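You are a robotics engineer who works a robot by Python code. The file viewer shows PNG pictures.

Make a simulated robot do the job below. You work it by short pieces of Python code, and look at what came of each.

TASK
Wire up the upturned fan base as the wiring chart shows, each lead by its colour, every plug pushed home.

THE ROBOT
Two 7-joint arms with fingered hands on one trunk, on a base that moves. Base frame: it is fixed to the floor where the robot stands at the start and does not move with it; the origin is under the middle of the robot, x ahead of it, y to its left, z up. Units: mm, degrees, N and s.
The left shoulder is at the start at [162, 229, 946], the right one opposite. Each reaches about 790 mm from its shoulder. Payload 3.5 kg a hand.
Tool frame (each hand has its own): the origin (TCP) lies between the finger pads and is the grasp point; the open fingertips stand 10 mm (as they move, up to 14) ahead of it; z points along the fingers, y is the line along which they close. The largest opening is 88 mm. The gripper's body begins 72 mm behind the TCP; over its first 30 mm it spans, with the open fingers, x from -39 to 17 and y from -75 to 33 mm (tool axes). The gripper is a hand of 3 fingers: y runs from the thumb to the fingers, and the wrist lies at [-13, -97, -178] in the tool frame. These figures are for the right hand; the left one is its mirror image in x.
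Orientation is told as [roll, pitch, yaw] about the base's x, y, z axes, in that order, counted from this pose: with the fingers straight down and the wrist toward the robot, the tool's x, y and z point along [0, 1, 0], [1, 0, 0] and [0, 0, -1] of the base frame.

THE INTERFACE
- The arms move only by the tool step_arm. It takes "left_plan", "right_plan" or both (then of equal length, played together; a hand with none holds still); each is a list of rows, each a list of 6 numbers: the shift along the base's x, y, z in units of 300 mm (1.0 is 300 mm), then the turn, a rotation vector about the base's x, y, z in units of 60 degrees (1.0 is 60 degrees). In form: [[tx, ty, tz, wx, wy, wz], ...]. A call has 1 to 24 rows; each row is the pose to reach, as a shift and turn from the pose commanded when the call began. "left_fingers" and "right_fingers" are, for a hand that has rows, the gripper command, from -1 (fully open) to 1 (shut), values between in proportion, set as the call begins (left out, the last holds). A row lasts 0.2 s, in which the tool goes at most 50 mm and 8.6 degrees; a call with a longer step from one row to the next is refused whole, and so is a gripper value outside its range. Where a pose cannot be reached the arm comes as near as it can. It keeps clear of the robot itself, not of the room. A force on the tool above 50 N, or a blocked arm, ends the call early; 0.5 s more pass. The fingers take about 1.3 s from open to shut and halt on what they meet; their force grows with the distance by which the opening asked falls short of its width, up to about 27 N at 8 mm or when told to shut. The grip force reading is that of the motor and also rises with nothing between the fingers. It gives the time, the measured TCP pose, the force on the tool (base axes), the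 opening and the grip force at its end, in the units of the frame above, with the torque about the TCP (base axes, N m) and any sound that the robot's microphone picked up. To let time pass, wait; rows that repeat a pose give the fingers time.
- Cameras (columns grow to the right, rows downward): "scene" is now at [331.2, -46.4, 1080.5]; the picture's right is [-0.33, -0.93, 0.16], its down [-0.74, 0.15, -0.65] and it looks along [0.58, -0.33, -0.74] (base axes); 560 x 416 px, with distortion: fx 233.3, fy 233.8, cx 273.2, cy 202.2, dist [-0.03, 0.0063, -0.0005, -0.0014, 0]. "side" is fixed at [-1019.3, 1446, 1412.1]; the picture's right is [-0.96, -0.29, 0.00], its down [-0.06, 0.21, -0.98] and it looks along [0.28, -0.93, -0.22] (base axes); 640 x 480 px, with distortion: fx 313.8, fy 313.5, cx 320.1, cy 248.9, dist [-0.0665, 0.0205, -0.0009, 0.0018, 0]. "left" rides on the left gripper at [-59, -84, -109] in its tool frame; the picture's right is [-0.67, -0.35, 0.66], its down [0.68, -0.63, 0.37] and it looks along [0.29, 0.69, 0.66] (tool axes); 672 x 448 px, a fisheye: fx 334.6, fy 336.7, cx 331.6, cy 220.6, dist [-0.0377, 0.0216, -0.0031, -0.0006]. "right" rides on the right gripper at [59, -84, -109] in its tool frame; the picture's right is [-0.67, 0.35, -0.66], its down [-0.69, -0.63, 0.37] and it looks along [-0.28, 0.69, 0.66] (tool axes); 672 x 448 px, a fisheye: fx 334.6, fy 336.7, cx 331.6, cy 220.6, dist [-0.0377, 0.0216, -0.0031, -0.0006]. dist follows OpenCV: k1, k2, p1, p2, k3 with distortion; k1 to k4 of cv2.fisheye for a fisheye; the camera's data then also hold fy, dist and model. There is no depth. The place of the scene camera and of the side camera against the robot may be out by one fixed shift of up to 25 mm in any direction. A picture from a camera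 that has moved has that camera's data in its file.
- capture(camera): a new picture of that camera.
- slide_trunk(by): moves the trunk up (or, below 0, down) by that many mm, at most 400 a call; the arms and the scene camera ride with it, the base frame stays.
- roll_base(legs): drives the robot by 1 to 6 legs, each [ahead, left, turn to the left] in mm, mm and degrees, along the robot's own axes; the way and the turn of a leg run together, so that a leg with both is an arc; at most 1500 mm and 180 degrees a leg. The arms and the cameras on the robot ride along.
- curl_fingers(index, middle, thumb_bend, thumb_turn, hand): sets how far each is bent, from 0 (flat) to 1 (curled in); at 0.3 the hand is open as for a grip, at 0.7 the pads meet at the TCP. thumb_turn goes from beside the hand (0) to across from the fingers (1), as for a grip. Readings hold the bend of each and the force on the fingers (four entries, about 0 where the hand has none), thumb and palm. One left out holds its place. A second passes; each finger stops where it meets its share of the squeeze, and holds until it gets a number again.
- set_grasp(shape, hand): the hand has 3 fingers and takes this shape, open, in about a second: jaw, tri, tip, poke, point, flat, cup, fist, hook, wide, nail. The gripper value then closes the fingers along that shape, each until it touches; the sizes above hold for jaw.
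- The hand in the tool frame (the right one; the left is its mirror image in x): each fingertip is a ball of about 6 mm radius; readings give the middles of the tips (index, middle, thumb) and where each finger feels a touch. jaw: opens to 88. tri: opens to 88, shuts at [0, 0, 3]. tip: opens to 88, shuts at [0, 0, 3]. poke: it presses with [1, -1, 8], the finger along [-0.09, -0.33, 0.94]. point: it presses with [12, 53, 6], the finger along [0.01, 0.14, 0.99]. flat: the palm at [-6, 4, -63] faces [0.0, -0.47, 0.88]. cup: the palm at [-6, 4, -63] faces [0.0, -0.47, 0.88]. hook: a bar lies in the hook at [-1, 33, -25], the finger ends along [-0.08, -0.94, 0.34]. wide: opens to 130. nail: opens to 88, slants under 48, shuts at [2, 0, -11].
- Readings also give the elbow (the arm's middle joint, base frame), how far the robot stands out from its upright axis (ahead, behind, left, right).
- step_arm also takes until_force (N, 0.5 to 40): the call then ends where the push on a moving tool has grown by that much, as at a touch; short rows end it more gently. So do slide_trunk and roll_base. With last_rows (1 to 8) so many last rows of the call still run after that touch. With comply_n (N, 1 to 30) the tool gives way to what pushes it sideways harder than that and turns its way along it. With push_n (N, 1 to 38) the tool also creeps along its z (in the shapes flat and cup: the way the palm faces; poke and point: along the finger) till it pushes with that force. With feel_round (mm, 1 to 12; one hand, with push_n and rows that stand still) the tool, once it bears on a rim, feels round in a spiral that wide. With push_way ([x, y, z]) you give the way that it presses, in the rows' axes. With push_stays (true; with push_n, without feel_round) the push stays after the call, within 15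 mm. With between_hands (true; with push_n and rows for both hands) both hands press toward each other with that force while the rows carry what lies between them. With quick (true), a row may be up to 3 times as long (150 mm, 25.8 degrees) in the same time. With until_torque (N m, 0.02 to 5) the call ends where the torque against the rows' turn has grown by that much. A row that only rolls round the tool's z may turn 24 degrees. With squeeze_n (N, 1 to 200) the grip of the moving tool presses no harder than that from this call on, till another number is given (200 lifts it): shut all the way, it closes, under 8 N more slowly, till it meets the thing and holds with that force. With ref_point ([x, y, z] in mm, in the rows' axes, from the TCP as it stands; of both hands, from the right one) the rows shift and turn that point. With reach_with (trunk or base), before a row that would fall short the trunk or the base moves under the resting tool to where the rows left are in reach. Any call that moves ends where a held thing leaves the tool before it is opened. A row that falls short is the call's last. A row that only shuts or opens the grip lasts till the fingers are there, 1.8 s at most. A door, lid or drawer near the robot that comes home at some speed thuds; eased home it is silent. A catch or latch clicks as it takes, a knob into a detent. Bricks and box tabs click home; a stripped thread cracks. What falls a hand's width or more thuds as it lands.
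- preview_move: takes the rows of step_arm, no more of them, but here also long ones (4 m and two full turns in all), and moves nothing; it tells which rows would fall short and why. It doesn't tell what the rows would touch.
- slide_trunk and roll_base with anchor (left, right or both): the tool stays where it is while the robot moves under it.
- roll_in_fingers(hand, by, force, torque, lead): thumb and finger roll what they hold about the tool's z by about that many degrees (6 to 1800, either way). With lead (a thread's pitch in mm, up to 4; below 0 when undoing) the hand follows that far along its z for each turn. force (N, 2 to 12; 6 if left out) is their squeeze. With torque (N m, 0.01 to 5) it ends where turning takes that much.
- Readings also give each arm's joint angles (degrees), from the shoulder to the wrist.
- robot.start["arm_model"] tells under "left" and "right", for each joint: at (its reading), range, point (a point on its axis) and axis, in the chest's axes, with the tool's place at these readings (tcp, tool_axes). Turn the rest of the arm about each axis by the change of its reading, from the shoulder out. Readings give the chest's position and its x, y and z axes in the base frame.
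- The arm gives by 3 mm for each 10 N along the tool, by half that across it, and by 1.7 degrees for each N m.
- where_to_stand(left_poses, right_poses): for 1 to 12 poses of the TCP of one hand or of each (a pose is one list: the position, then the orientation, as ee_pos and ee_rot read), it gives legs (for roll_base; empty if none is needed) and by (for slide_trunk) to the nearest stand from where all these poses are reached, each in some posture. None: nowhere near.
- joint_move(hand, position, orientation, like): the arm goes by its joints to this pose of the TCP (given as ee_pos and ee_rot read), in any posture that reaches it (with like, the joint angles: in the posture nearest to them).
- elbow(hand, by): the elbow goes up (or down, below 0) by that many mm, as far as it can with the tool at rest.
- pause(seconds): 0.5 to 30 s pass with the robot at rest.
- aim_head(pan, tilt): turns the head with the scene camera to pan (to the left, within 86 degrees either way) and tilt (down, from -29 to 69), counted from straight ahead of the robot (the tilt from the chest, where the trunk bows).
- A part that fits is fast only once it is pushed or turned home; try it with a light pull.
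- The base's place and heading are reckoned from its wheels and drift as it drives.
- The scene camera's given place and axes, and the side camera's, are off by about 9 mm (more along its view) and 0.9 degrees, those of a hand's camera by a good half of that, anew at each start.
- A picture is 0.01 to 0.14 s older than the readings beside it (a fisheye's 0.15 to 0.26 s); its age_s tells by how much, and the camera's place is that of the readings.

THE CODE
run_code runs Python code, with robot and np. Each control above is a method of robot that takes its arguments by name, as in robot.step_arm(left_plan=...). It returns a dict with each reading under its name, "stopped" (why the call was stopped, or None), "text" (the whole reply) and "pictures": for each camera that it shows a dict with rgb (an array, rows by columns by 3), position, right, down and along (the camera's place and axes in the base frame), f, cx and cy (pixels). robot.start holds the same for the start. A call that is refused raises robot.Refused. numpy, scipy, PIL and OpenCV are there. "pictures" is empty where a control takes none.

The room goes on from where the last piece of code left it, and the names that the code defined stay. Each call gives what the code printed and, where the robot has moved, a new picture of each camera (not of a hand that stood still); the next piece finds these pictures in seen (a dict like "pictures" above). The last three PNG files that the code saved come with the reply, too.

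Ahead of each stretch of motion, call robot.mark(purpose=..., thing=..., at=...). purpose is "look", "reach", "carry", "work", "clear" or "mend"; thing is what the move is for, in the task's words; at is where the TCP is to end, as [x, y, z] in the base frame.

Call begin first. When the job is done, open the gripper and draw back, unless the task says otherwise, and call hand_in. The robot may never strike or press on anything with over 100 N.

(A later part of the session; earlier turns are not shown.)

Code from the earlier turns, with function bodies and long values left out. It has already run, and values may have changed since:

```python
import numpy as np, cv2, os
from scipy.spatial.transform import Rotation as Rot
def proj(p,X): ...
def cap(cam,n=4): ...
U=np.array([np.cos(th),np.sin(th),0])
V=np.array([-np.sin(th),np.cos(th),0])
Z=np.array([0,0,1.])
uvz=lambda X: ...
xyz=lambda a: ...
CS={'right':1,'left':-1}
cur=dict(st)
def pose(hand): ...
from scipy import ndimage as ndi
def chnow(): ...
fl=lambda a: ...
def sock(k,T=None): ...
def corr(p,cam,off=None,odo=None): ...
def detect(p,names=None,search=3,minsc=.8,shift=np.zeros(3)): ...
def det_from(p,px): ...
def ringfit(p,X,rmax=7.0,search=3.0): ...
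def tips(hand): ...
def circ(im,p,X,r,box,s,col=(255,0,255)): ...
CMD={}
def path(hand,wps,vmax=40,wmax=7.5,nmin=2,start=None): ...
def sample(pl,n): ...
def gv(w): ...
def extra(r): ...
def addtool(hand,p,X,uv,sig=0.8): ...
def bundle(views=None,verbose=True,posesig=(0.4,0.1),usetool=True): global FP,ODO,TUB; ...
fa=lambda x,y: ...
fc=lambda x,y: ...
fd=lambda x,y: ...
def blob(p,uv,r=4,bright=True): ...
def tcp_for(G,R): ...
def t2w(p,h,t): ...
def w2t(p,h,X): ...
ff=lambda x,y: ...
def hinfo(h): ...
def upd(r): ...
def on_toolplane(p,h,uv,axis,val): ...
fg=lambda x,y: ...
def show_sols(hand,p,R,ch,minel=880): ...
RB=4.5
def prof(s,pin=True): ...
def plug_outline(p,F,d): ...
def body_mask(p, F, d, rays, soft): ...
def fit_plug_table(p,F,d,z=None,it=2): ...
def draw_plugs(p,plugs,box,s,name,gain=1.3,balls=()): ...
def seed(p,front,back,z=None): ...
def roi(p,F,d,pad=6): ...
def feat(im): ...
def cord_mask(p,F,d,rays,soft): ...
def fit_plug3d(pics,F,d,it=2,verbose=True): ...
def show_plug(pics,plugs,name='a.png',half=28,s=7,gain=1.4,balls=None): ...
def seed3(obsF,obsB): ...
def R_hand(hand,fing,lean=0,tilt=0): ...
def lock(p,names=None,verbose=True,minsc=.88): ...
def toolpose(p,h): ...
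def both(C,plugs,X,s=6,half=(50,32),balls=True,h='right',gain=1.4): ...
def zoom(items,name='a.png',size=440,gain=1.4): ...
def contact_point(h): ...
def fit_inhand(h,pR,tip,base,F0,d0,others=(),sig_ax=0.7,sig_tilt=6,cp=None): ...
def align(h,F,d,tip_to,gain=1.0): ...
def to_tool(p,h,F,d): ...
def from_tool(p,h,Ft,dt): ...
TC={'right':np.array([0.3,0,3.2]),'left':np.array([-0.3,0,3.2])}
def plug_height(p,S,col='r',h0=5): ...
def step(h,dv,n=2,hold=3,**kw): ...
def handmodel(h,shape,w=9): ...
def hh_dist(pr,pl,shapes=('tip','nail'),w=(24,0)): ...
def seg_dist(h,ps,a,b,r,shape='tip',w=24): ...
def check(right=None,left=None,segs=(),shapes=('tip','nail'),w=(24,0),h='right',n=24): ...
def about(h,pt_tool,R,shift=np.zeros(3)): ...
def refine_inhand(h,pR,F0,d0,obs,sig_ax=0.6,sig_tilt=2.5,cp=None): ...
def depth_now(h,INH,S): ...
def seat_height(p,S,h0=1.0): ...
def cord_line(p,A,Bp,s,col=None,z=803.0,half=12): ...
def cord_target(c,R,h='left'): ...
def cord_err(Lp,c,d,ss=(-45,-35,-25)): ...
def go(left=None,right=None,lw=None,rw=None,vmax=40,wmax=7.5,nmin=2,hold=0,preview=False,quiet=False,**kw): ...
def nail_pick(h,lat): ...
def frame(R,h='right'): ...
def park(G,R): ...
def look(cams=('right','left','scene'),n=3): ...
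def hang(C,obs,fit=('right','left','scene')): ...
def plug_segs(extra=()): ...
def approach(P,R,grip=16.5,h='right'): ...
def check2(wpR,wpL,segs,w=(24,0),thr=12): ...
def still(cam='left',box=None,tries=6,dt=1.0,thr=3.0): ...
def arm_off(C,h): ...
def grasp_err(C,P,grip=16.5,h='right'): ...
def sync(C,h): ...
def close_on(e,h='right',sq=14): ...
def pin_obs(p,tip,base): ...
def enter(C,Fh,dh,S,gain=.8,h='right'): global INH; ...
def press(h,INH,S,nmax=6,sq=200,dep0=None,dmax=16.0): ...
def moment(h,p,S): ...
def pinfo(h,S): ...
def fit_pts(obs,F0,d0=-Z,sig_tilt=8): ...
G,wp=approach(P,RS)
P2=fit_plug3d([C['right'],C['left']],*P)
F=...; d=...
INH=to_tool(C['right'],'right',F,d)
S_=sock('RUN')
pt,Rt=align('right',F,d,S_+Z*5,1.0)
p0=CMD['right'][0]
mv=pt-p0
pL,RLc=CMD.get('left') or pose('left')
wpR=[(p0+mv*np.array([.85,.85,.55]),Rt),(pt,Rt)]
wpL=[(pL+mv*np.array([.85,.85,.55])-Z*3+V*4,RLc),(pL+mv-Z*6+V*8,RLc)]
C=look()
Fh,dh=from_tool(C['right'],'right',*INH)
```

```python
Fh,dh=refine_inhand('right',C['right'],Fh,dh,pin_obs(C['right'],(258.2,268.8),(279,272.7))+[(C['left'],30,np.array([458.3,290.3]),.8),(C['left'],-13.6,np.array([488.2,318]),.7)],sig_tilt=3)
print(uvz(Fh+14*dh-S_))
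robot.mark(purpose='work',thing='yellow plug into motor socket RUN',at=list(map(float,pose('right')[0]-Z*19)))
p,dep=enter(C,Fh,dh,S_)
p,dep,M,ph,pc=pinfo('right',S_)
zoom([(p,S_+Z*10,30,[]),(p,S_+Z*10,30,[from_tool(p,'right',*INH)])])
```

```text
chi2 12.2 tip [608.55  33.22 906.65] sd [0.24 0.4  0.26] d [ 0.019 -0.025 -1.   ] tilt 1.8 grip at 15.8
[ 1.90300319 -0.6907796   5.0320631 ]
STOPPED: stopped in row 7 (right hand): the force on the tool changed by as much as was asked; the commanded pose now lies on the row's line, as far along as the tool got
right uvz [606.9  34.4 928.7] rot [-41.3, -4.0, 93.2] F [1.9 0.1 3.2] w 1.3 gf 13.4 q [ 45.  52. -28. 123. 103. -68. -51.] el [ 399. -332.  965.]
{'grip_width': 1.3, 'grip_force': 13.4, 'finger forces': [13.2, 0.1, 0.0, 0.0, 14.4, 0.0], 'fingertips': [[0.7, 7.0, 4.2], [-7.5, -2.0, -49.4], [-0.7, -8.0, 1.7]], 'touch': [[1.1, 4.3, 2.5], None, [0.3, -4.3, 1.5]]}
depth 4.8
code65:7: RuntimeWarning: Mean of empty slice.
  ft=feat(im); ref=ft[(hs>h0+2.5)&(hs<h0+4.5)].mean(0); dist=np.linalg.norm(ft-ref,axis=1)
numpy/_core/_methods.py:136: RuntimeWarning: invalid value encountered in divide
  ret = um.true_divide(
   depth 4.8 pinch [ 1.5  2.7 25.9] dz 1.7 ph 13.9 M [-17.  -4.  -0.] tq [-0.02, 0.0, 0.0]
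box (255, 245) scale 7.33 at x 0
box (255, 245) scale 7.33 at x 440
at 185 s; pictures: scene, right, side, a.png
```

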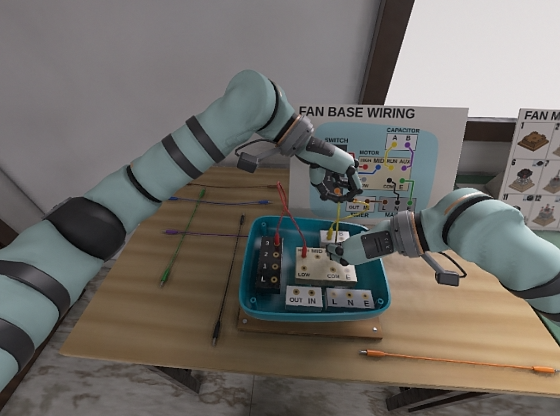

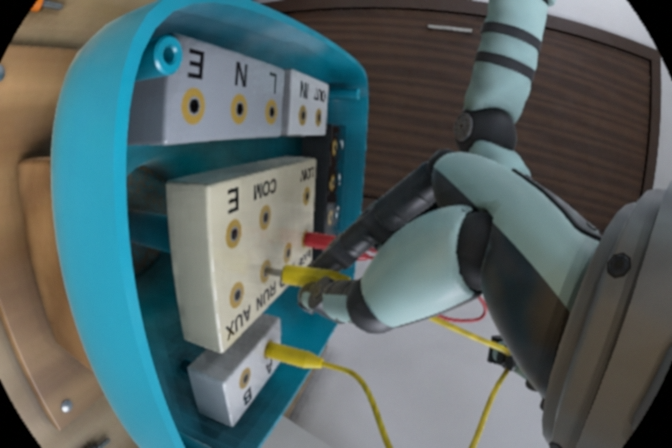

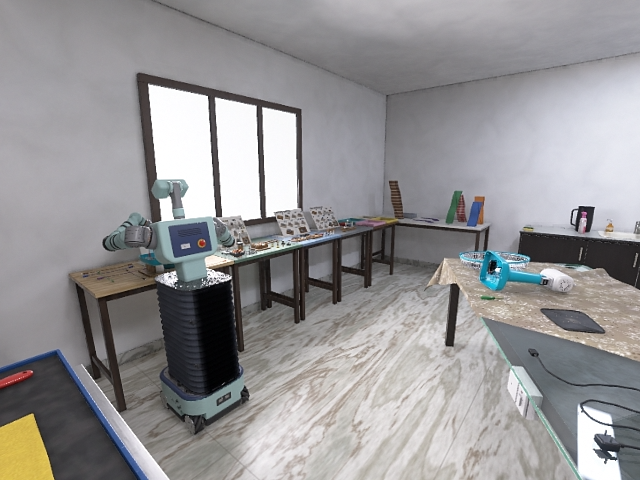

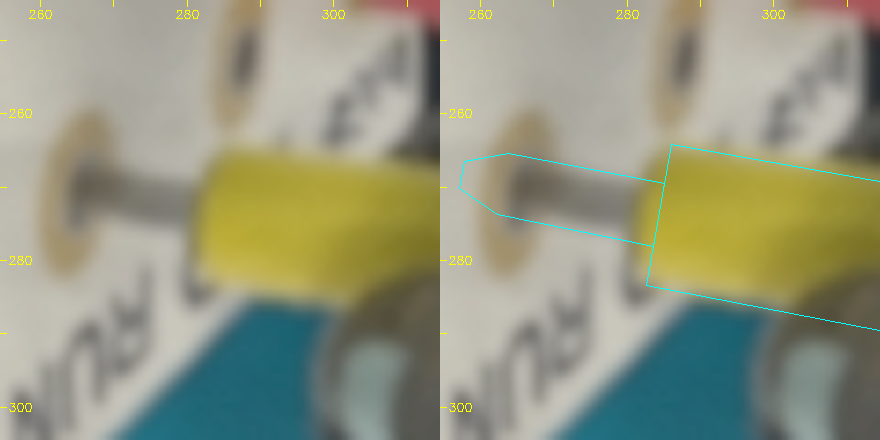

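```python
def plug_height(p,S,col='r',h0=5):
    c=p['position']-S; c[2]=0; c/=np.linalg.norm(c); h0=min(h0,13)
    hs=np.arange(-3,19,.1); uv=proj(p,np.array([S+c*RB+Z*h for h in hs]))
    im=np.stack([ndi.map_coordinates(p['rgb'][...,k].astype(float),[uv[:,1],uv[:,0]],order=1) for k in range(3)],-1)
    ft=feat(im); ref=ft[(hs>h0+2.5)&(hs<h0+4.5)].mean(0); dist=np.linalg.norm(ft-ref,axis=1)
    i=np.where(hs<h0+2.5)[0][-1]; top=np.median(dist[hs<-1])*.5
    while i>0 and dist[i]<top: i-=1
    return round(hs[i],1)
def pinfo(h,S):
    p,dep=depth_now(h,INH,S); t=t2w(p,h,cur[h+'_fingertips'])[[0,2]]; M=moment(h,p,S)
    try: ph=plug_height(p,S,h0=max(14-dep,0)+2.5)
    except Exception as e: ph=None
    print('   depth',dep,'pinch',uvz(t.mean(0)-S).round(1),'dz',round(t[1,2]-t[0,2],1),'ph',ph,'M',uvz(M).round(0)); return p,dep,M,ph,t.mean(0)-S
def press(h,S,dep,M=np.zeros(3),nmax=6,sq=200,dmax=16.0,ff=1.0):
    R=pose(h)[1]; hl,y=frame(R,h); f=np.array(cur[h+'_force'],float)
    for i in range(nmax):
        st=float(np.clip(dmax-dep+.8,1.5,3.6))
        if f[2]>12.5: st=0.5
        lat=np.cross(M,Z)*.018; n=np.linalg.norm(lat)
        if n>1.6: lat*=1.6/n
        if i<2: lat=lat-y*ff*(1 if i==0 else .6)
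        r=step(h,-Z*st+lat,n=2,hold=2,squeeze_n=sq)
        f=np.array(r.get(h+'_mean force',cur[h+'_force'])); p,dep,M,ph,pc=pinfo(h,S)
        if np.linalg.norm(f[:2])>6 or f[2]>17 or dep>=dmax-.6 or (ph is not None and ph<1.3 and dep>13.5): break
    return p,dep,M
p,dep,M=press('right',S_,dep,M,nmax=4)
pl=lock(corr(cap('left',3),'left'))
zoom([(p,S_+Z*14,34,[(S_,-Z)]),(p,S_+Z*4,20,[]),(pl,S_+Z*10,26,[])])
```

```text
[607.9  33.5 923.6] F [ 0.2 -0.4 -0.3] gf 27.2 0.3 0.4 [None, None, [1.3, -2.9, -21.0]] []
   depth 8.1 pinch [ 0.9 -0.5 24.7] dz 6.1 ph 9.1 M [ 31. -18.  40.]
[607.6  31.5 921.1] F [0.7 0.  0.7] gf 12.3 0.2 0.5 [None, [-6.4, 2.9, -28.1], [-0.5, -3.6, -21.0]] []
   depth 11.6 pinch [ 1.2 -0.9 20.8] dz 5.3 ph 7.3 M [-32.  15. -10.]
[608.5  33.  917.7] F [0.4 0.2 0.9] gf 20.4 0.8 1.9 [[4.4, 4.0, -21.1], [-7.2, 1.1, -27.0], [-2.5, -4.0, -20.3]] []
   depth 15.2 pinch [ 1.4 -0.2 17.2] dz 5.3 ph 4.9 M [19. 30. 10.]
[607.1  33.8 915.7] F [1.1 0.3 2.6] gf 27.0 0.1 14.6 [None, [-7.3, 2.7, -27.6], [-1.4, -3.7, -22.9]] []
   depth 16.2 pinch [-0.6 -3.2 18.8] dz 4.6 ph 4.3 M [-16.  72. -10.]
lock left 9 rms 0.07 [-0.58 -1.09 -1.02  0.    0.05 -0.07]
box (284, 243) scale 6.47 at x 0
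box (277, 253) scale 11.0 at x 440
box (460, 287) scale 8.46 at x 880
at 189 s; pictures: scene, right, side, a.png
```

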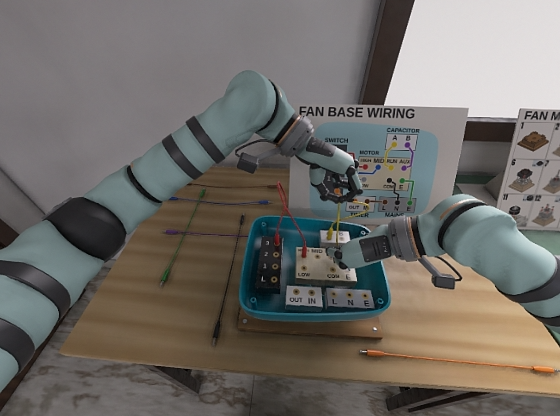

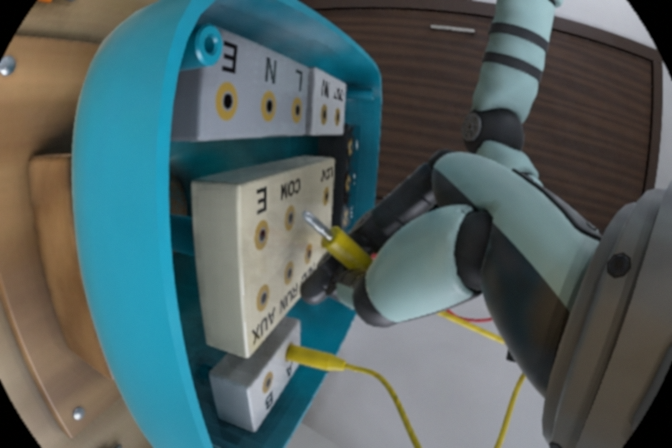

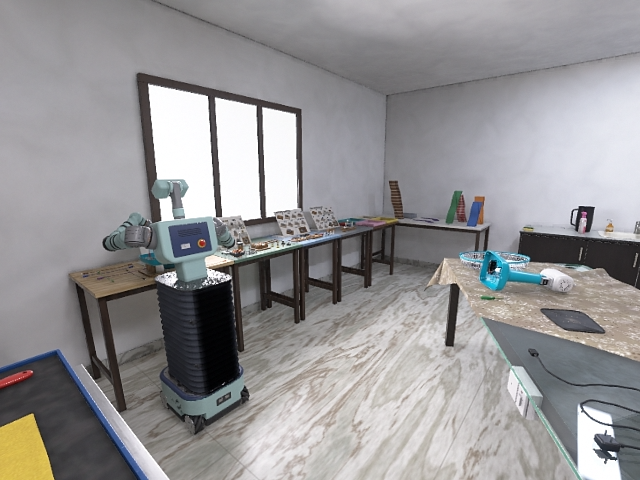

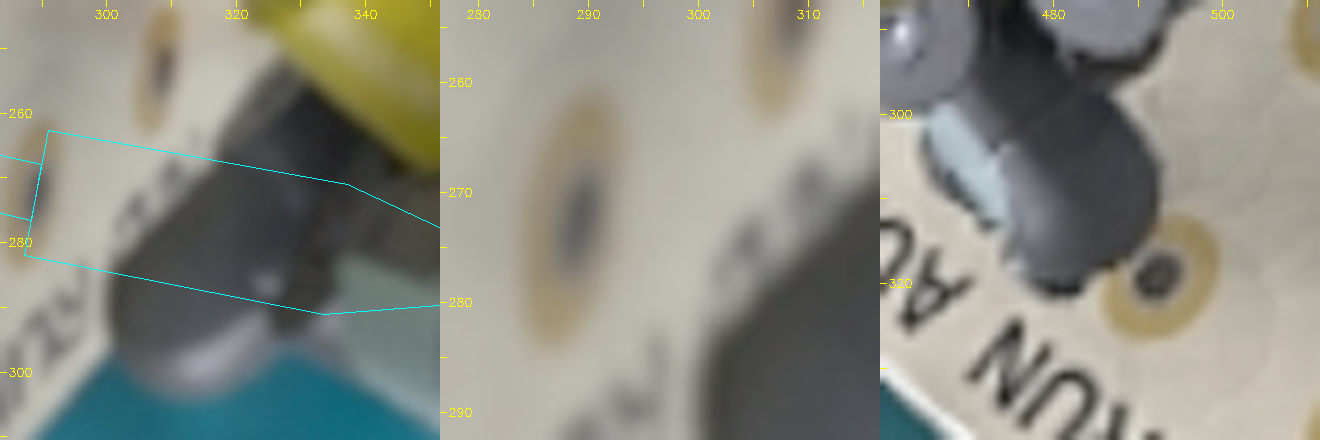

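```python
C=look()
hinfo('right'); print(cur['right_bend'])
zoom([(C['left'],np.array([450,260]),90,[]),(C['right'],np.array([370,270]),110,[]),(C['scene'],np.array([345,235]),45,[])],size=560)
```

```text
lock right 3 rms 0.06 [ 1.78  0.28 -0.76  0.01  0.01  0.  ]
lock left 9 rms 0.07 [-0.59 -1.09 -1.01  0.    0.05 -0.07]
lock scene 12 rms 0.09 [ 0.52  0.54 -0.03 -0.05  0.1  -0.02]
{'grip_width': 1.5, 'grip_force': 27.0, 'finger forces': [0.1, 9.9, 0.0, 0.0, 14.6, 0.1], 'fingertips': [[4.2, -10.6, -4.2], [-7.3, -0.7, -50.6], [-2.8, 5.3, -2.7]], 'touch': [None, [-7.3, 2.7, -27.6], [-1.4, -3.7, -22.9]]}
[0.77, 1.0, 0.75, 1.0]
box (360, 170) scale 3.11 at x 0
box (260, 160) scale 2.55 at x 560
box (300, 190) scale 6.22 at x 1120
at 189 s; pictures: a.png
```

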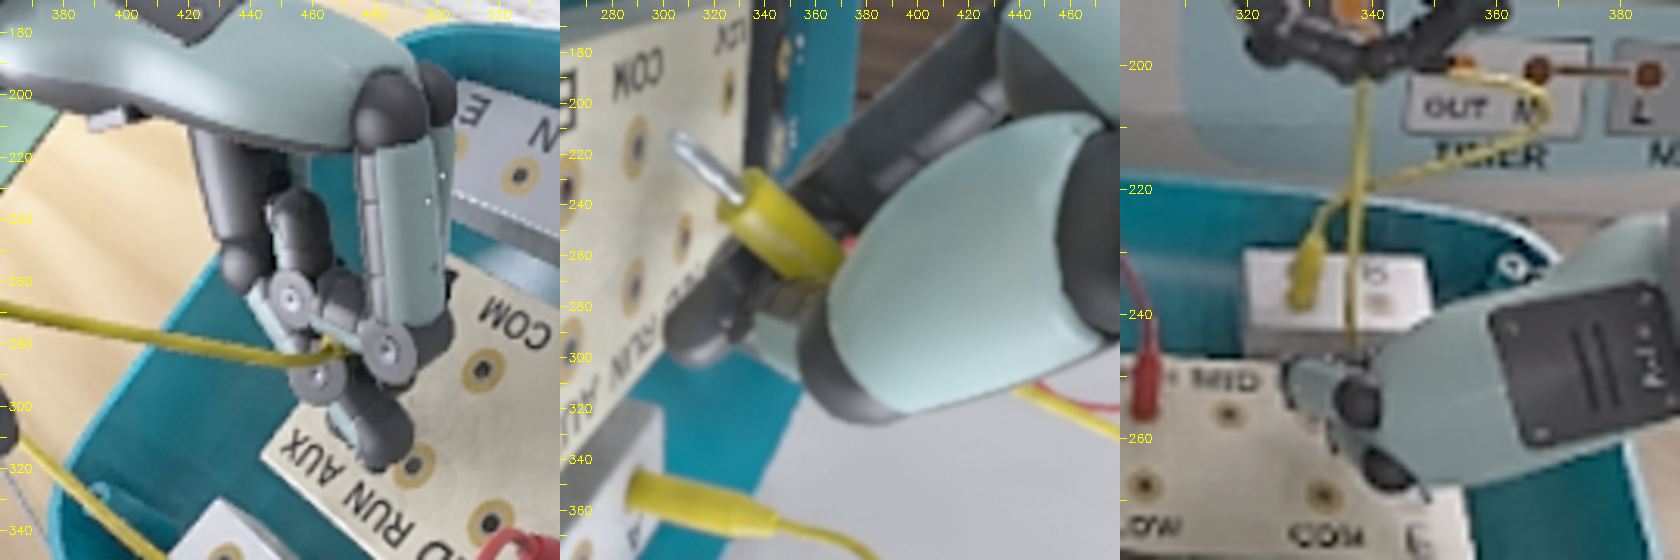

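```python
RS=R_hand('right',116,36)
pR=pose('right')[0]; pL,RLc=CMD.get('left') or pose('left')
tR=xyz([596,52,989]); tL=xyz([628.5,44,1074])
robot.mark(purpose='mend',thing='second yellow plug, slipped in the fingers',at=list(map(float,tR)))
go(right=[(pR+(tR-pR)*.6,pose('right')[1])],left=[(pL+(tL-pL)*.55,RLc)],vmax=16,quiet=True)
go(right=[(tR,RS)],left=[(tL,RLc)],rw=28,vmax=8,hold=4); hinfo('right')
still('left',box=(430,270,540,350),dt=.8,tries=3)
C=look()
zoom([(C['left'],np.array([470,290]),60,[]),(C['right'],np.array([320,280]),70,[])],size=600)
```

```text
left uvz [ 627.4   44.4 1074.9] rot [0.3, -19.0, -129.3] F [-0.4  0.1  0.7] w 0.0 gf 13.9 q [ 87.  30. -39.  81. 139. -90. -14.] el [ 528.  393. 1087.]
right uvz [597.2  51.  988.3] rot [-36.2, -0.1, 93.0] F [0.5 0.3 0.6] w 28.1 gf 0.0 q [ 62.  55. -33. 124. 110. -76. -34.] el [ 446. -320. 1028.]
{'grip_width': 28.1, 'grip_force': 0.0, 'finger forces': [0.0, 0.0, 0.1, 0.0, 0.1, 0.1], 'fingertips': [[-0.2, 20.2, 2.9], [-6.6, -3.3, -40.6], [-1.7, -20.2, 3.0]], 'touch': None}
t 193.9 diff 128.2
t 194.7 diff 31.3
t 195.5 diff 17.4
lock right 13 rms 0.06 [-0.01  0.75 -0.18  0.04  0.06 -0.06]
lock left 13 rms 0.04 [ 0.74 -0.17 -0.5  -0.07  0.03 -0.06]
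lock scene 14 rms 0.07 [ 0.73  0.55 -0.02 -0.06  0.08 -0.04]
box (410, 230) scale 5.0 at x 0
box (250, 210) scale 4.29 at x 600
at 195 s; pictures: scene, right, left, side, a.png
```

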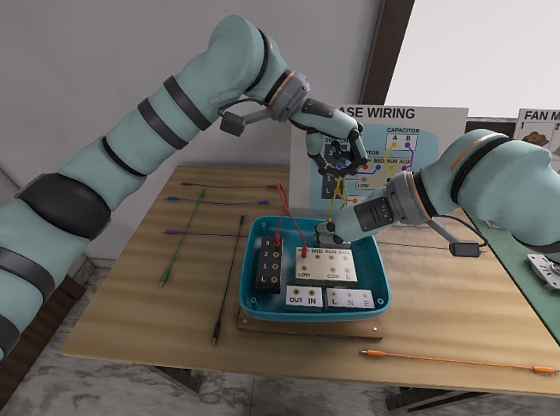

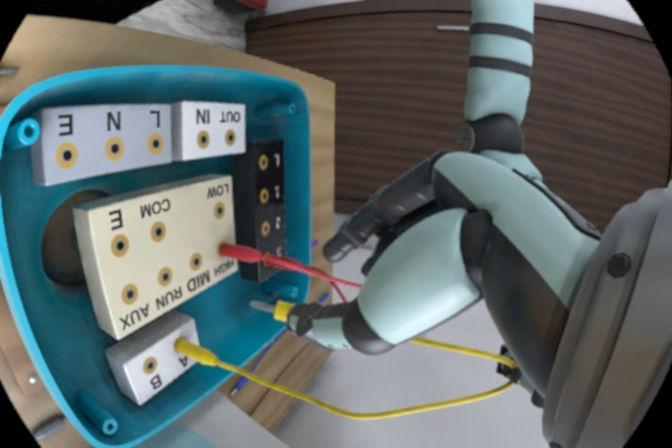

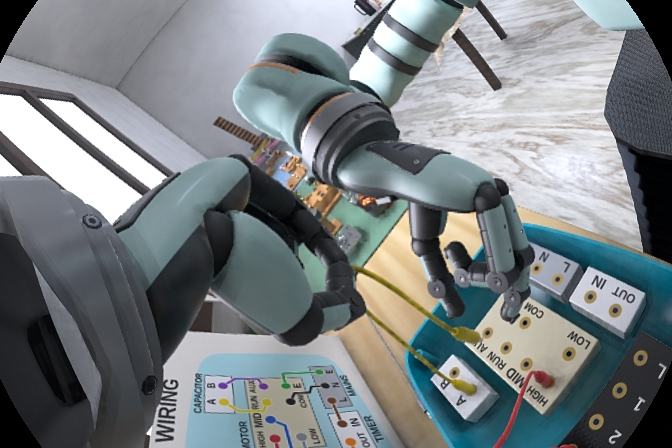

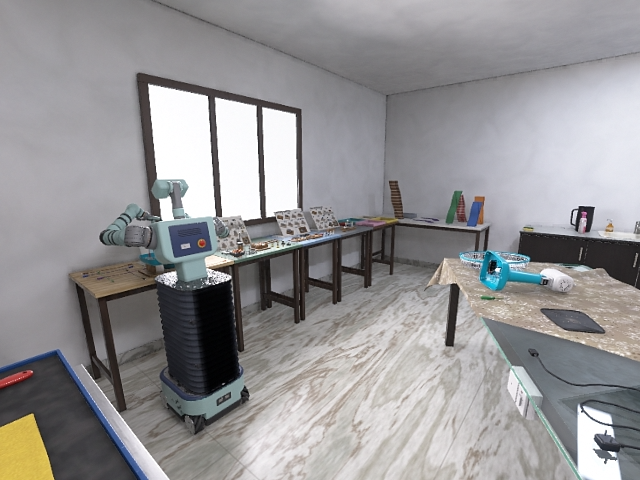

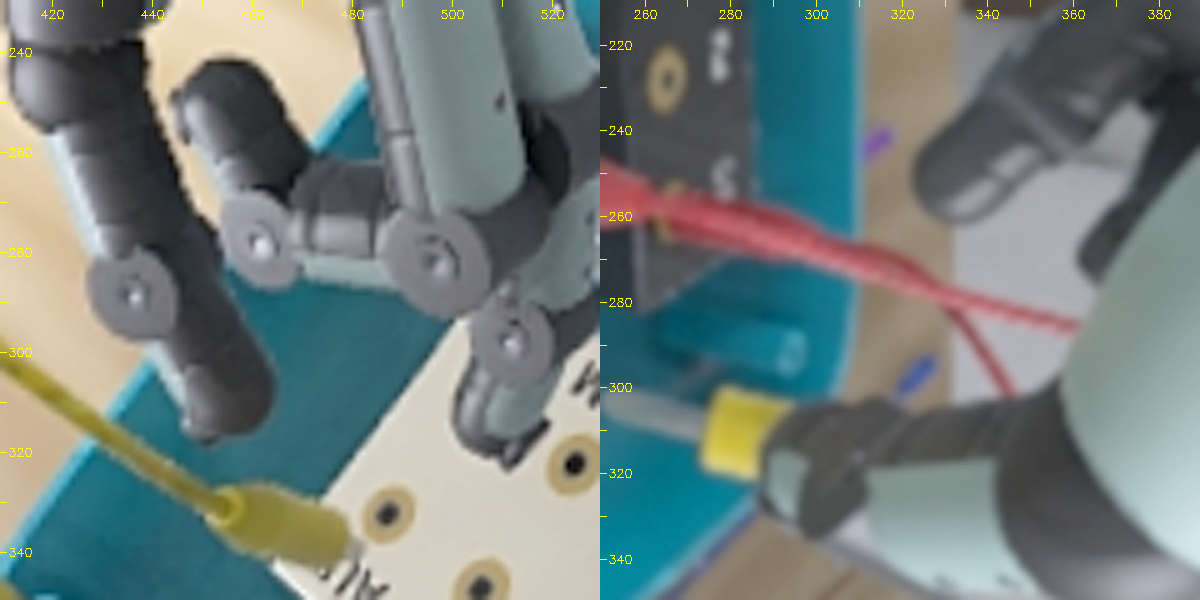

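```python
P=fit_pts([(C['left'],-13.6,(482,341.5),1),(C['left'],30,(455,330.5),.7),(C['left'],8,(470,336.3),.6,1),(C['right'],-13.6,(250.5,304),1),(C['right'],2,(280,310.5),.5,1)],xyz([615,52,975]))
P=fit_plug3d([C['left']]+[C['scene']],*P) if False else P
G,wp=approach(P,RS)
zoom([(C['left'],P[0]+Z*8,30,[P]),(C['scene'],P[0]+Z*8,20,[P]),(C['right'],P[0]+Z*4,36,[P])])
tg=wp[-1][0]; print(uvz(tg),hh_dist((tg,RS),pose('left'),('tip','nail'),(24,0)))
for fb,le in ((116,42),(106,36),(106,42),(96,40)):
    R=R_hand('right',fb,le); print(fb,le,hh_dist((G-R@TC['right'],R),pose('left'),('tip','nail'),(24,0)))
```

```text
chi2 2.7 F [614.6  46.6 967.1] d [-0.078 -0.175 -0.982]
box (438, 304) scale 7.33 at x 0
box (309, 208) scale 11.0 at x 440
box (247, 275) scale 6.11 at x 880
[614.43403559  48.74836979 986.03820206] (np.float64(7.9), 'wrist', 'ix0')
116 42 (np.float64(19.5), 'wrist', 'ix0')
106 36 (np.float64(11.5), 'wrist', 'ix0')
106 42 (np.float64(23.2), 'wrist', 'ix0')
96 40 (np.float64(23.6), 'wrist', 'ix0')
at 195 s; pictures: a.png
```

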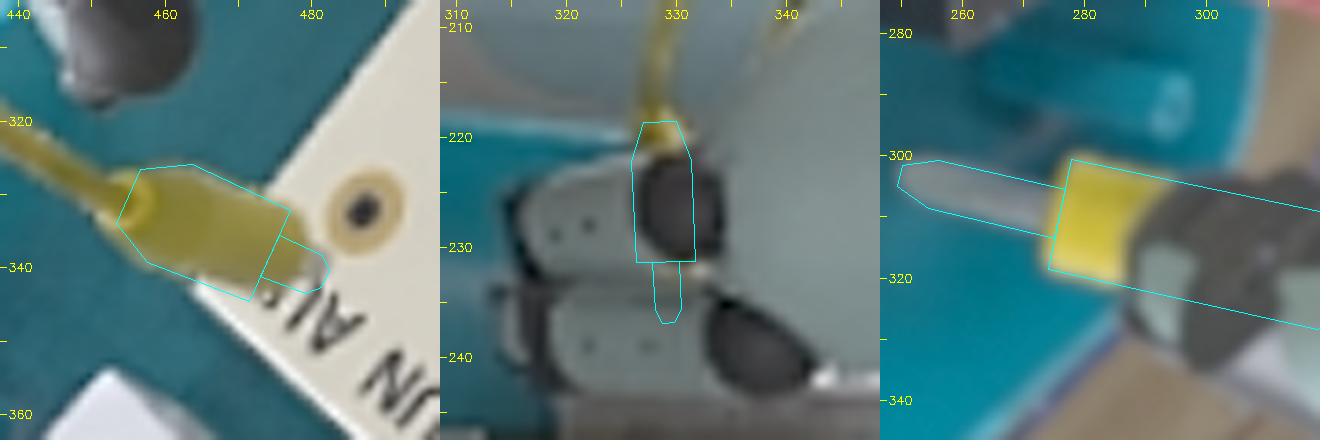

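```python
RS=R_hand('right',100,35,-2)
sync(C,'right'); hl,y=frame(RS); G,wp=approach(P,RS)
wpR=[(wp[2][0]+hl*10,RS),(wp[2][0]-hl*.7,RS)]
segs=plug_segs([('hang',P[0]+P[1]*14,P[0]-P[1]*30,4.5)])
check2(wpR,None,segs,thr=10)
# seated pose after aligning
ax=np.cross(P[1],-Z); dR=Rot.from_rotvec(ax).as_matrix(); Rf=dR@RS
print([(nm,seg_dist('right',(S_+Z*16-Rf@TC['right'],Rf),a,b,r_,'tip',24)) for nm,a,b,r_ in plug_segs()])
go(right=wpR+[(S_+Z*16-Rf@TC['right'],Rf)],preview=True)
robot.mark(purpose='mend',thing='second yellow plug, new pinch',at=list(map(float,wpR[-1][0])))
go(right=wpR,vmax=10,wmax=5,rw=24,hold=2)
C=look()
P2=fit_plug3d([C['right'],C['left']],*P); e=grasp_err(C,P2)
both(C,[P2],G,half=(50,45))
```

```text
hands 11.1 ('wrist', 'ix0', 23)
  hang 5.2 ('md1', 23) end 5.2
[('HIGH', (np.float64(15.8), 'ix1')), ('SW3', (np.float64(72.7), 'ix0')), ('A', (np.float64(35.5), 'th2'))]
every row is in reach
right uvz [616.9  48.9 983.3] rot [-35.5, 1.5, 76.1] F [ 0.2 -0.1 -0.2] w 26.0 gf 0.2 q [ 65.  55. -38. 127.  93. -77. -11.] el [ 458. -312. 1039.]
lock right 15 rms 0.06 [ 0.16 -0.9  -0.67  0.02  0.02  0.  ]
lock left 13 rms 0.05 [ 0.79 -0.11 -0.6  -0.07  0.02 -0.05]
lock scene 15 rms 0.10 [ 0.53  0.54 -0.11 -0.06  0.1  -0.02]
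F [615.3  47.1 967.6] d [-0.061 -0.179 -0.982] tilt 10.9
err lean 1.0 fingers -0.1 up 1.3 tips [ 0.2 -0.8  2.3]
at 198 s; pictures: scene, right, side, a.png
```

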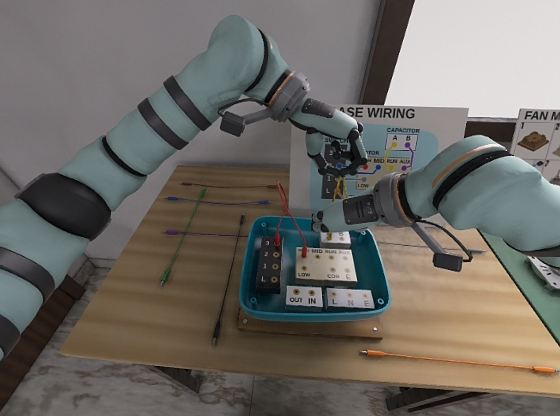

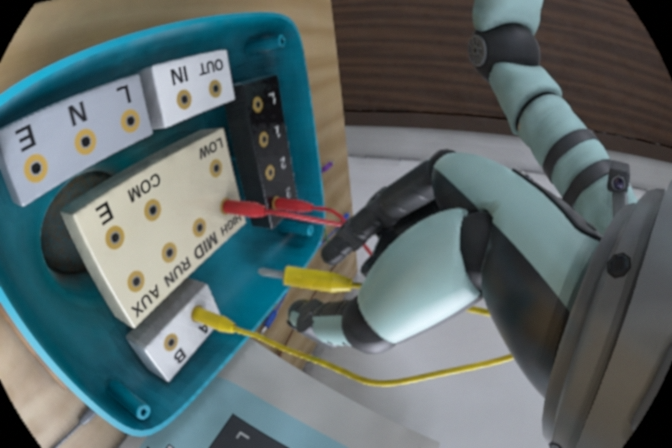

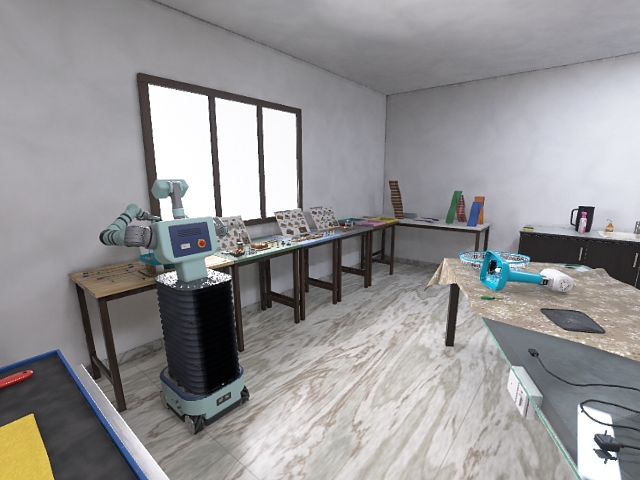

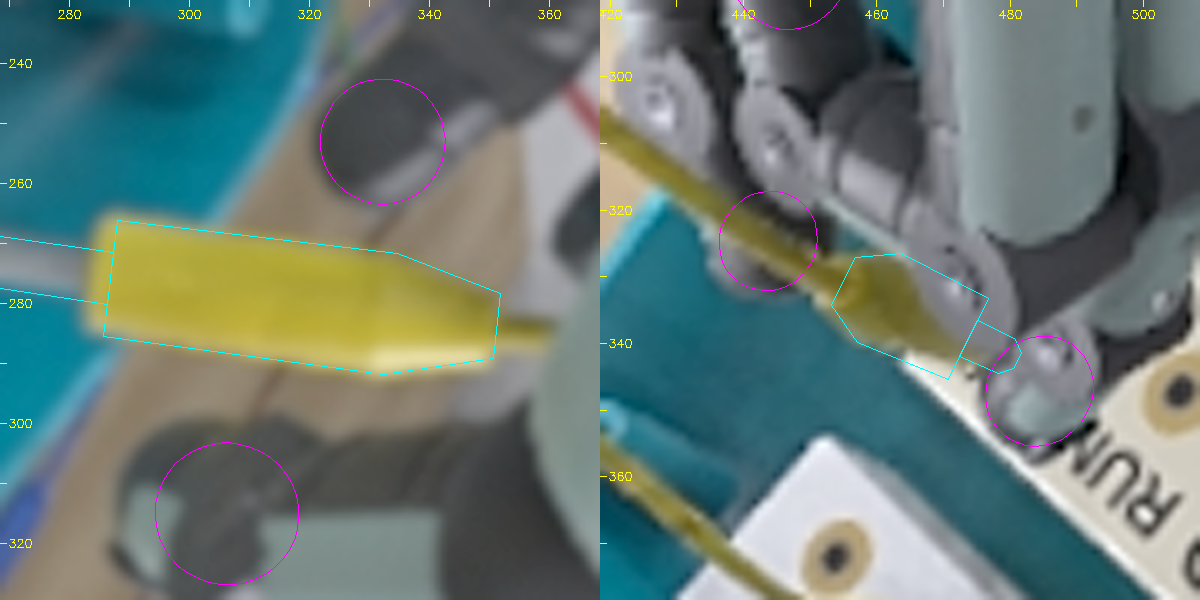

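```python
r=upd(robot.step_arm(right_plan=[[0]*6]*3,right_fingers=1,squeeze_n=5)); hinfo('right')
C=look()
zoom([(C['right'],np.array([280,275]),30,[P2]),(C['left'],np.array([465,335]),25,[P2])],size=600)
```

```text
{'grip_width': 3.0, 'grip_force': 5.3, 'finger forces': [5.2, 0.1, 0.0, 0.1, 5.3, 0.0], 'fingertips': [[1.1, 6.6, 4.0], [-7.9, -3.3, -46.1], [0.2, -10.4, 2.8]], 'touch': [[1.3, 4.2, 2.3], None, [1.1, -4.9, 3.0]]}
lock right 15 rms 0.06 [-0.5  -0.53 -0.9   0.01  0.03 -0.01]
lock left 13 rms 0.04 [ 0.67 -0.19 -0.6  -0.07  0.03 -0.06]
lock scene 15 rms 0.10 [ 0.55  0.56 -0.09 -0.06  0.1  -0.02]
box (250, 245) scale 10.0 at x 0
box (440, 310) scale 12.0 at x 600
at 200 s; pictures: scene, right, side, a.png
```

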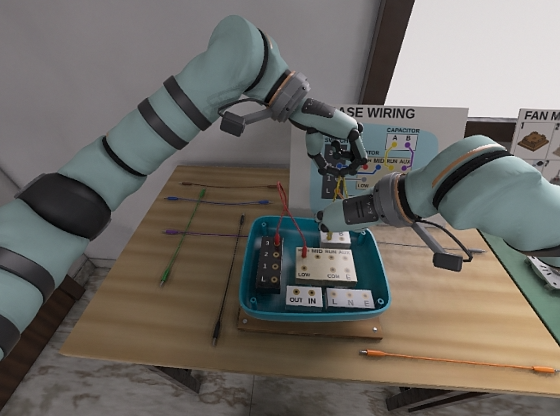

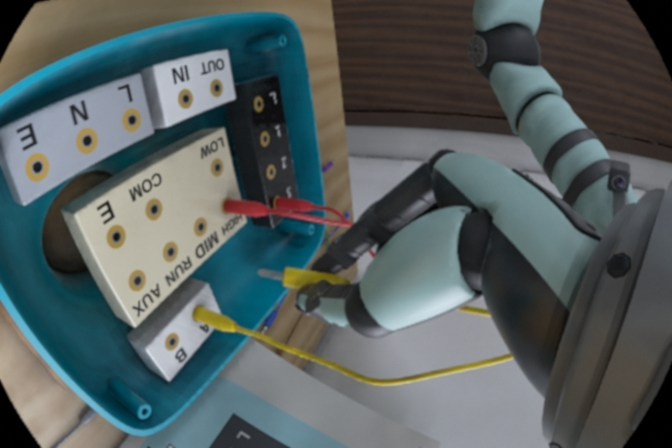

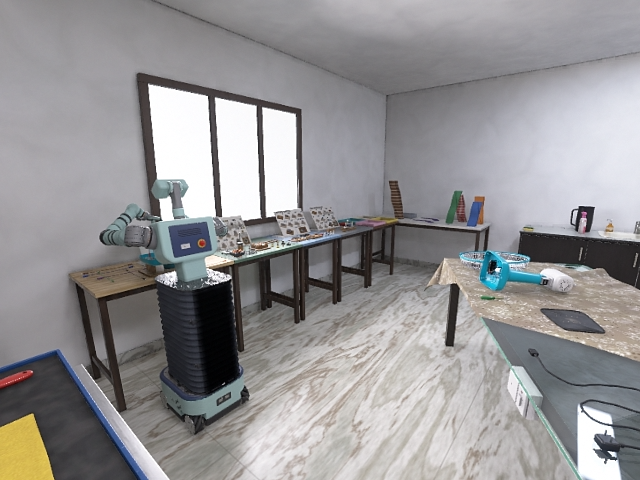

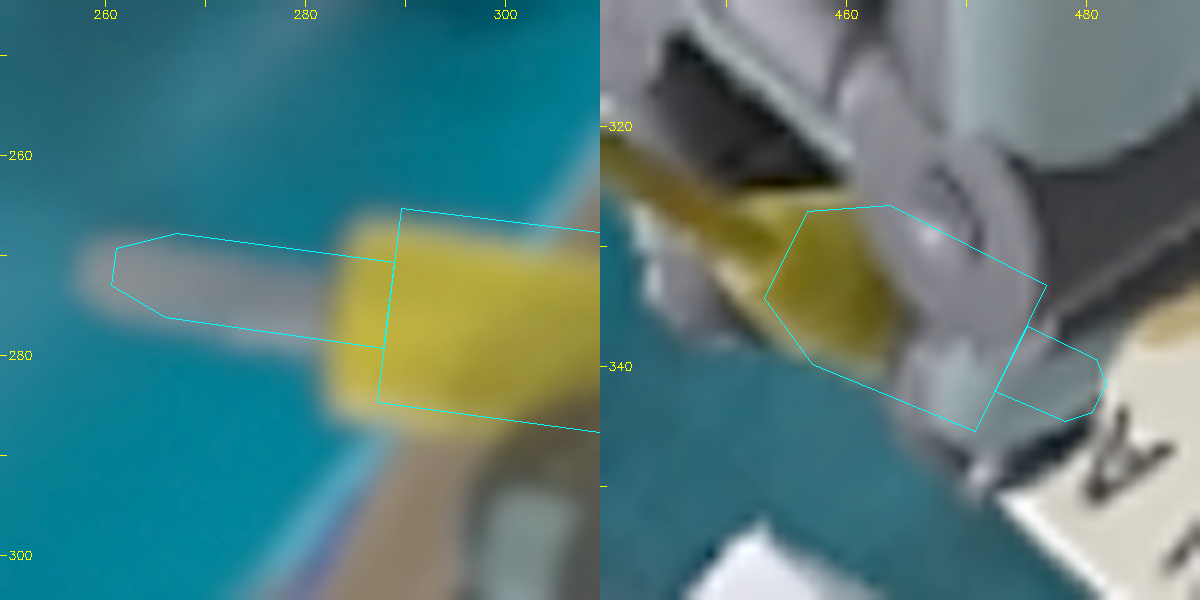

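```python
def inhand_info(INH,h='right'):
    Ft,dt=INH; s=(Ft-TC[h])@dt; off=Ft-dt*s-TC[h]; yv=np.array([0,1.,0]); n=np.cross(dt,yv); n/=np.linalg.norm(n); n*=-np.sign(n[2])
    print('grip at %.1f, inside by %.1f, toward index %.1f, lean %.1f, ytilt %.1f'%(s,off@n,off[1],np.degrees(np.arctan2(dt[0]*CS[h],dt[2])),np.degrees(np.arcsin(dt[1]))))
print('old'); inhand_info(INH)
F,d=refine_inhand('right',C['right'],*P2,pin_obs(C['right'],(257,271.8),(280,276))+[(C['left'],30,np.array([453.5,329.8]),1.0),(C['right'],4,np.array([293,277.8]),.4,1)],sig_tilt=4)
INH=to_tool(C['right'],'right',F,d); inhand_info(INH)
def carry_to(C,F,d,S,dL=np.zeros(3),h='right',sq=14,vmax=16,via=(.85,.55),chk=True):
    o='left' if h=='right' else 'right'
    sync(C,h); pt,Rt=align(h,F,d,S+Z*5,1.0); p0=CMD[h][0]; mv=pt-p0
    pL,RLc=CMD.get(o) or pose(o); k=np.array([via[0],via[0],via[1]])
    wpR=[(p0+mv*k,Rt),(pt,Rt)]; wpL=[(pL+mv*k+dL*.6,RLc),(pL+mv+dL,RLc)]
    print('move',uvz(mv).round(1))
    if chk: check2(wpR,wpL,plug_segs(),w=(9,0),thr=15)
    return wpR,wpL
wpR,wpL=carry_to(C,F,d,S_,dL=-Z*4+V*2+U*4)
robot.mark(purpose='carry',thing='second yellow plug to motor socket RUN',at=list(map(float,wpR[-1][0])))
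go(right=wpR,left=wpL,vmax=16,hold=2,squeeze_n=14); hinfo('right')
C=look()
Fh,dh=from_tool(C['right'],'right',*INH); print(uvz(Fh+14*dh-S_),uvz(dh))
zoom([(C['right'],S_+Z*12,26,[]),(C['right'],S_+Z*12,26,[(Fh,dh)]),(C['left'],S_+Z*22,26,[(Fh,dh)])])
```

```text
old
grip at 16.4, inside by 2.0, toward index -1.1, lean 41.2, ytilt -4.7
chi2 7.7 tip [612.71  41.77 953.64] sd [0.79 0.82 0.68] d [-0.115 -0.202 -0.973] tilt 13.5 grip at 15.0
grip at 15.7, inside by 1.7, toward index -1.7, lean 43.9, ytilt -9.0
move [ -9.8 -14.4 -46. ]
hands 10.9 ('wrist', 'ix0', 0)
left uvz [ 620.8   29.4 1025.3] rot [0.3, -19.0, -129.3] F [ 0.7 -0.   0.4] w 0.0 gf 13.9 q [ 82.  28. -41.  83. 132. -86. -17.] el [ 524.  389. 1050.]
right uvz [606.4  33.3 937.7] rot [-43.6, -9.2, 76.4] F [ 0.3 -0.2  0.3] w 2.9 gf 14.4 q [ 42.  55. -29. 132.  78. -59. -25.] el [ 387. -340.  963.]
{'grip_width': 2.9, 'grip_force': 14.4, 'finger forces': [13.5, 0.1, 0.0, 0.0, 13.5, 0.0], 'fingertips': [[1.2, 5.9, 2.8], [-7.8, -2.4, -49.0], [0.9, -9.0, 2.6]], 'touch': [[2.3, 2.8, 2.7], None, [2.2, -5.3, 1.8]]}
lock right 12 rms 0.12 [0.79 0.05 0.03 0.05 0.02 0.07]
lock left 12 rms 0.06 [-0.43 -0.31 -0.68 -0.03 -0.02 -0.03]
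lock scene 11 rms 0.08 [ 0.72  0.5  -0.2  -0.07  0.07 -0.04]
[-0.3864279  -0.52671693  6.09057897] [-0.00697221  0.0035021  -0.99996956]
box (242, 247) scale 8.46 at x 0
box (242, 247) scale 8.46 at x 440
box (446, 307) scale 8.46 at x 880
at 202 s; pictures: scene, right, left, side, a.png
```

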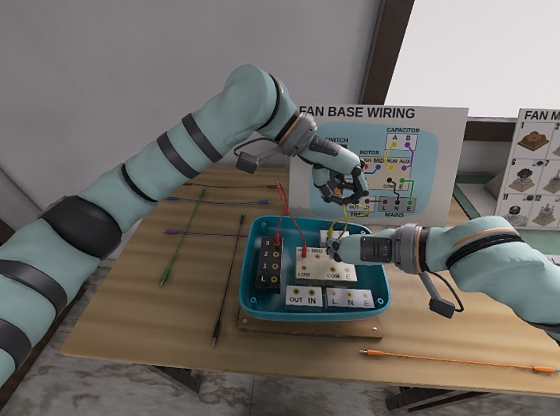

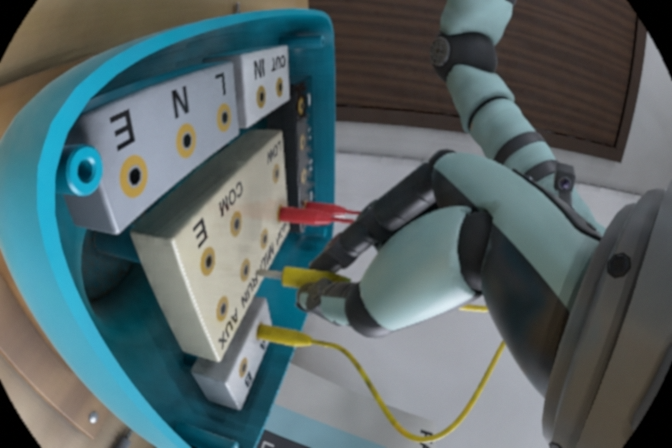

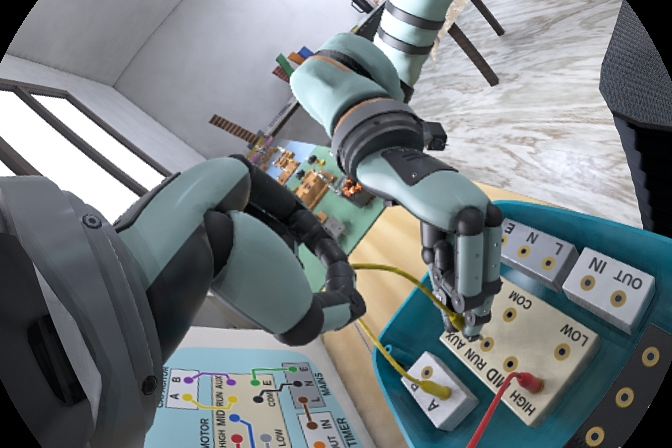

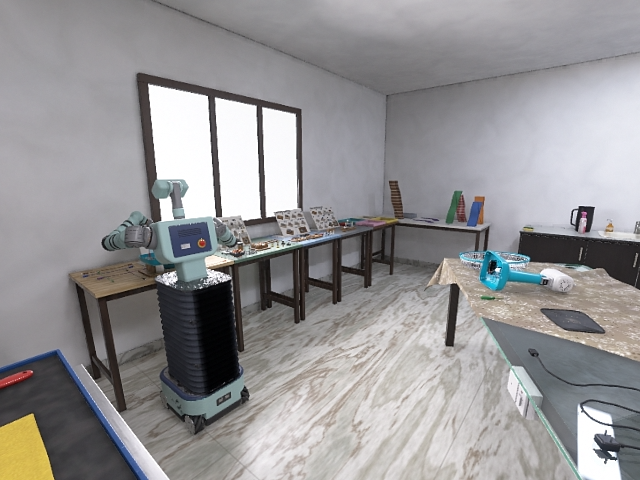

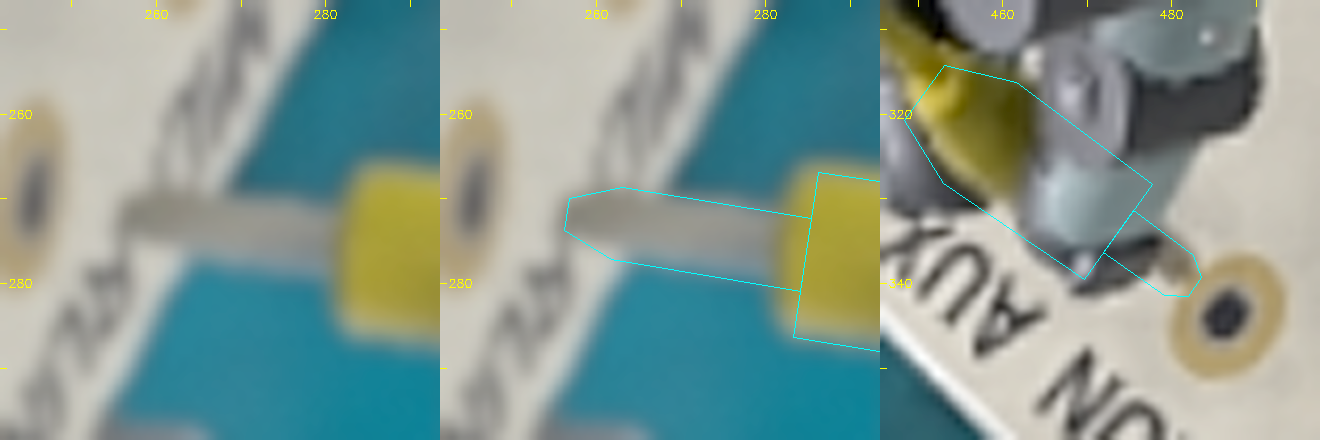

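```python
Fh,dh=refine_inhand('right',C['right'],Fh,dh,pin_obs(C['right'],(255.6,272.2),(279,274.6))+[(C['left'],30,np.array([451.8,316.8]),.8),(C['left'],-13.6,np.array([482.3,338.3]),.8),(C['right'],3,np.array([290,276.4]),.4,1)],sig_tilt=3)
print(uvz(Fh+14*dh-S_)); inhand_info(to_tool(C['right'],'right',Fh,dh)); print('cam',uvz(C['right']['position']))
robot.mark(purpose='work',thing='yellow plug into motor socket RUN',at=list(map(float,pose('right')[0]-Z*19)))
p,dep=enter(C,Fh,dh,S_,gain=.4)
p,dep,M,ph,pc=pinfo('right',S_)
zoom([(p,S_+Z*10,30,[]),(p,S_+Z*10,30,[from_tool(p,'right',*INH)])])
```

```text
chi2 8.5 tip [605.24  32.38 907.58] sd [0.36 0.39 0.25] d [-0.013 -0.036 -0.999] tilt 2.2 grip at 15.5
[-1.4109562  -1.5315678   5.96312143]
grip at 16.0, inside by 2.5, toward index -1.4, lean 44.7, ytilt -11.2
cam [505.22535999 -72.73567582 964.94877795]
STOPPED: stopped in row 6 (right hand): the force on the tool changed by as much as was asked; the commanded pose now lies on the row's line, as far along as the tool got
right uvz [607.   34.5 931.6] rot [-43.9, -9.7, 76.4] F [-0.2  1.2  2.7] w 2.2 gf 13.7 q [ 41.  54. -30. 132.  76. -58. -27.] el [ 381. -340.  958.]
{'grip_width': 2.2, 'grip_force': 13.7, 'finger forces': [13.4, 0.0, 0.0, 0.0, 13.4, 0.0], 'fingertips': [[1.6, 7.3, 3.9], [-7.8, -2.4, -49.0], [1.5, -7.1, 2.0]], 'touch': [[1.5, 4.1, 2.3], None, [1.4, -5.3, 2.3]]}
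depth 1.0
   depth 1.0 pinch [ 1.1  2.7 28.3] dz -1.0 ph 14.3 M [-42. -11.   0.]
box (247, 245) scale 7.33 at x 0
box (247, 245) scale 7.33 at x 440
at 203 s; pictures: scene, right, side, a.png
```

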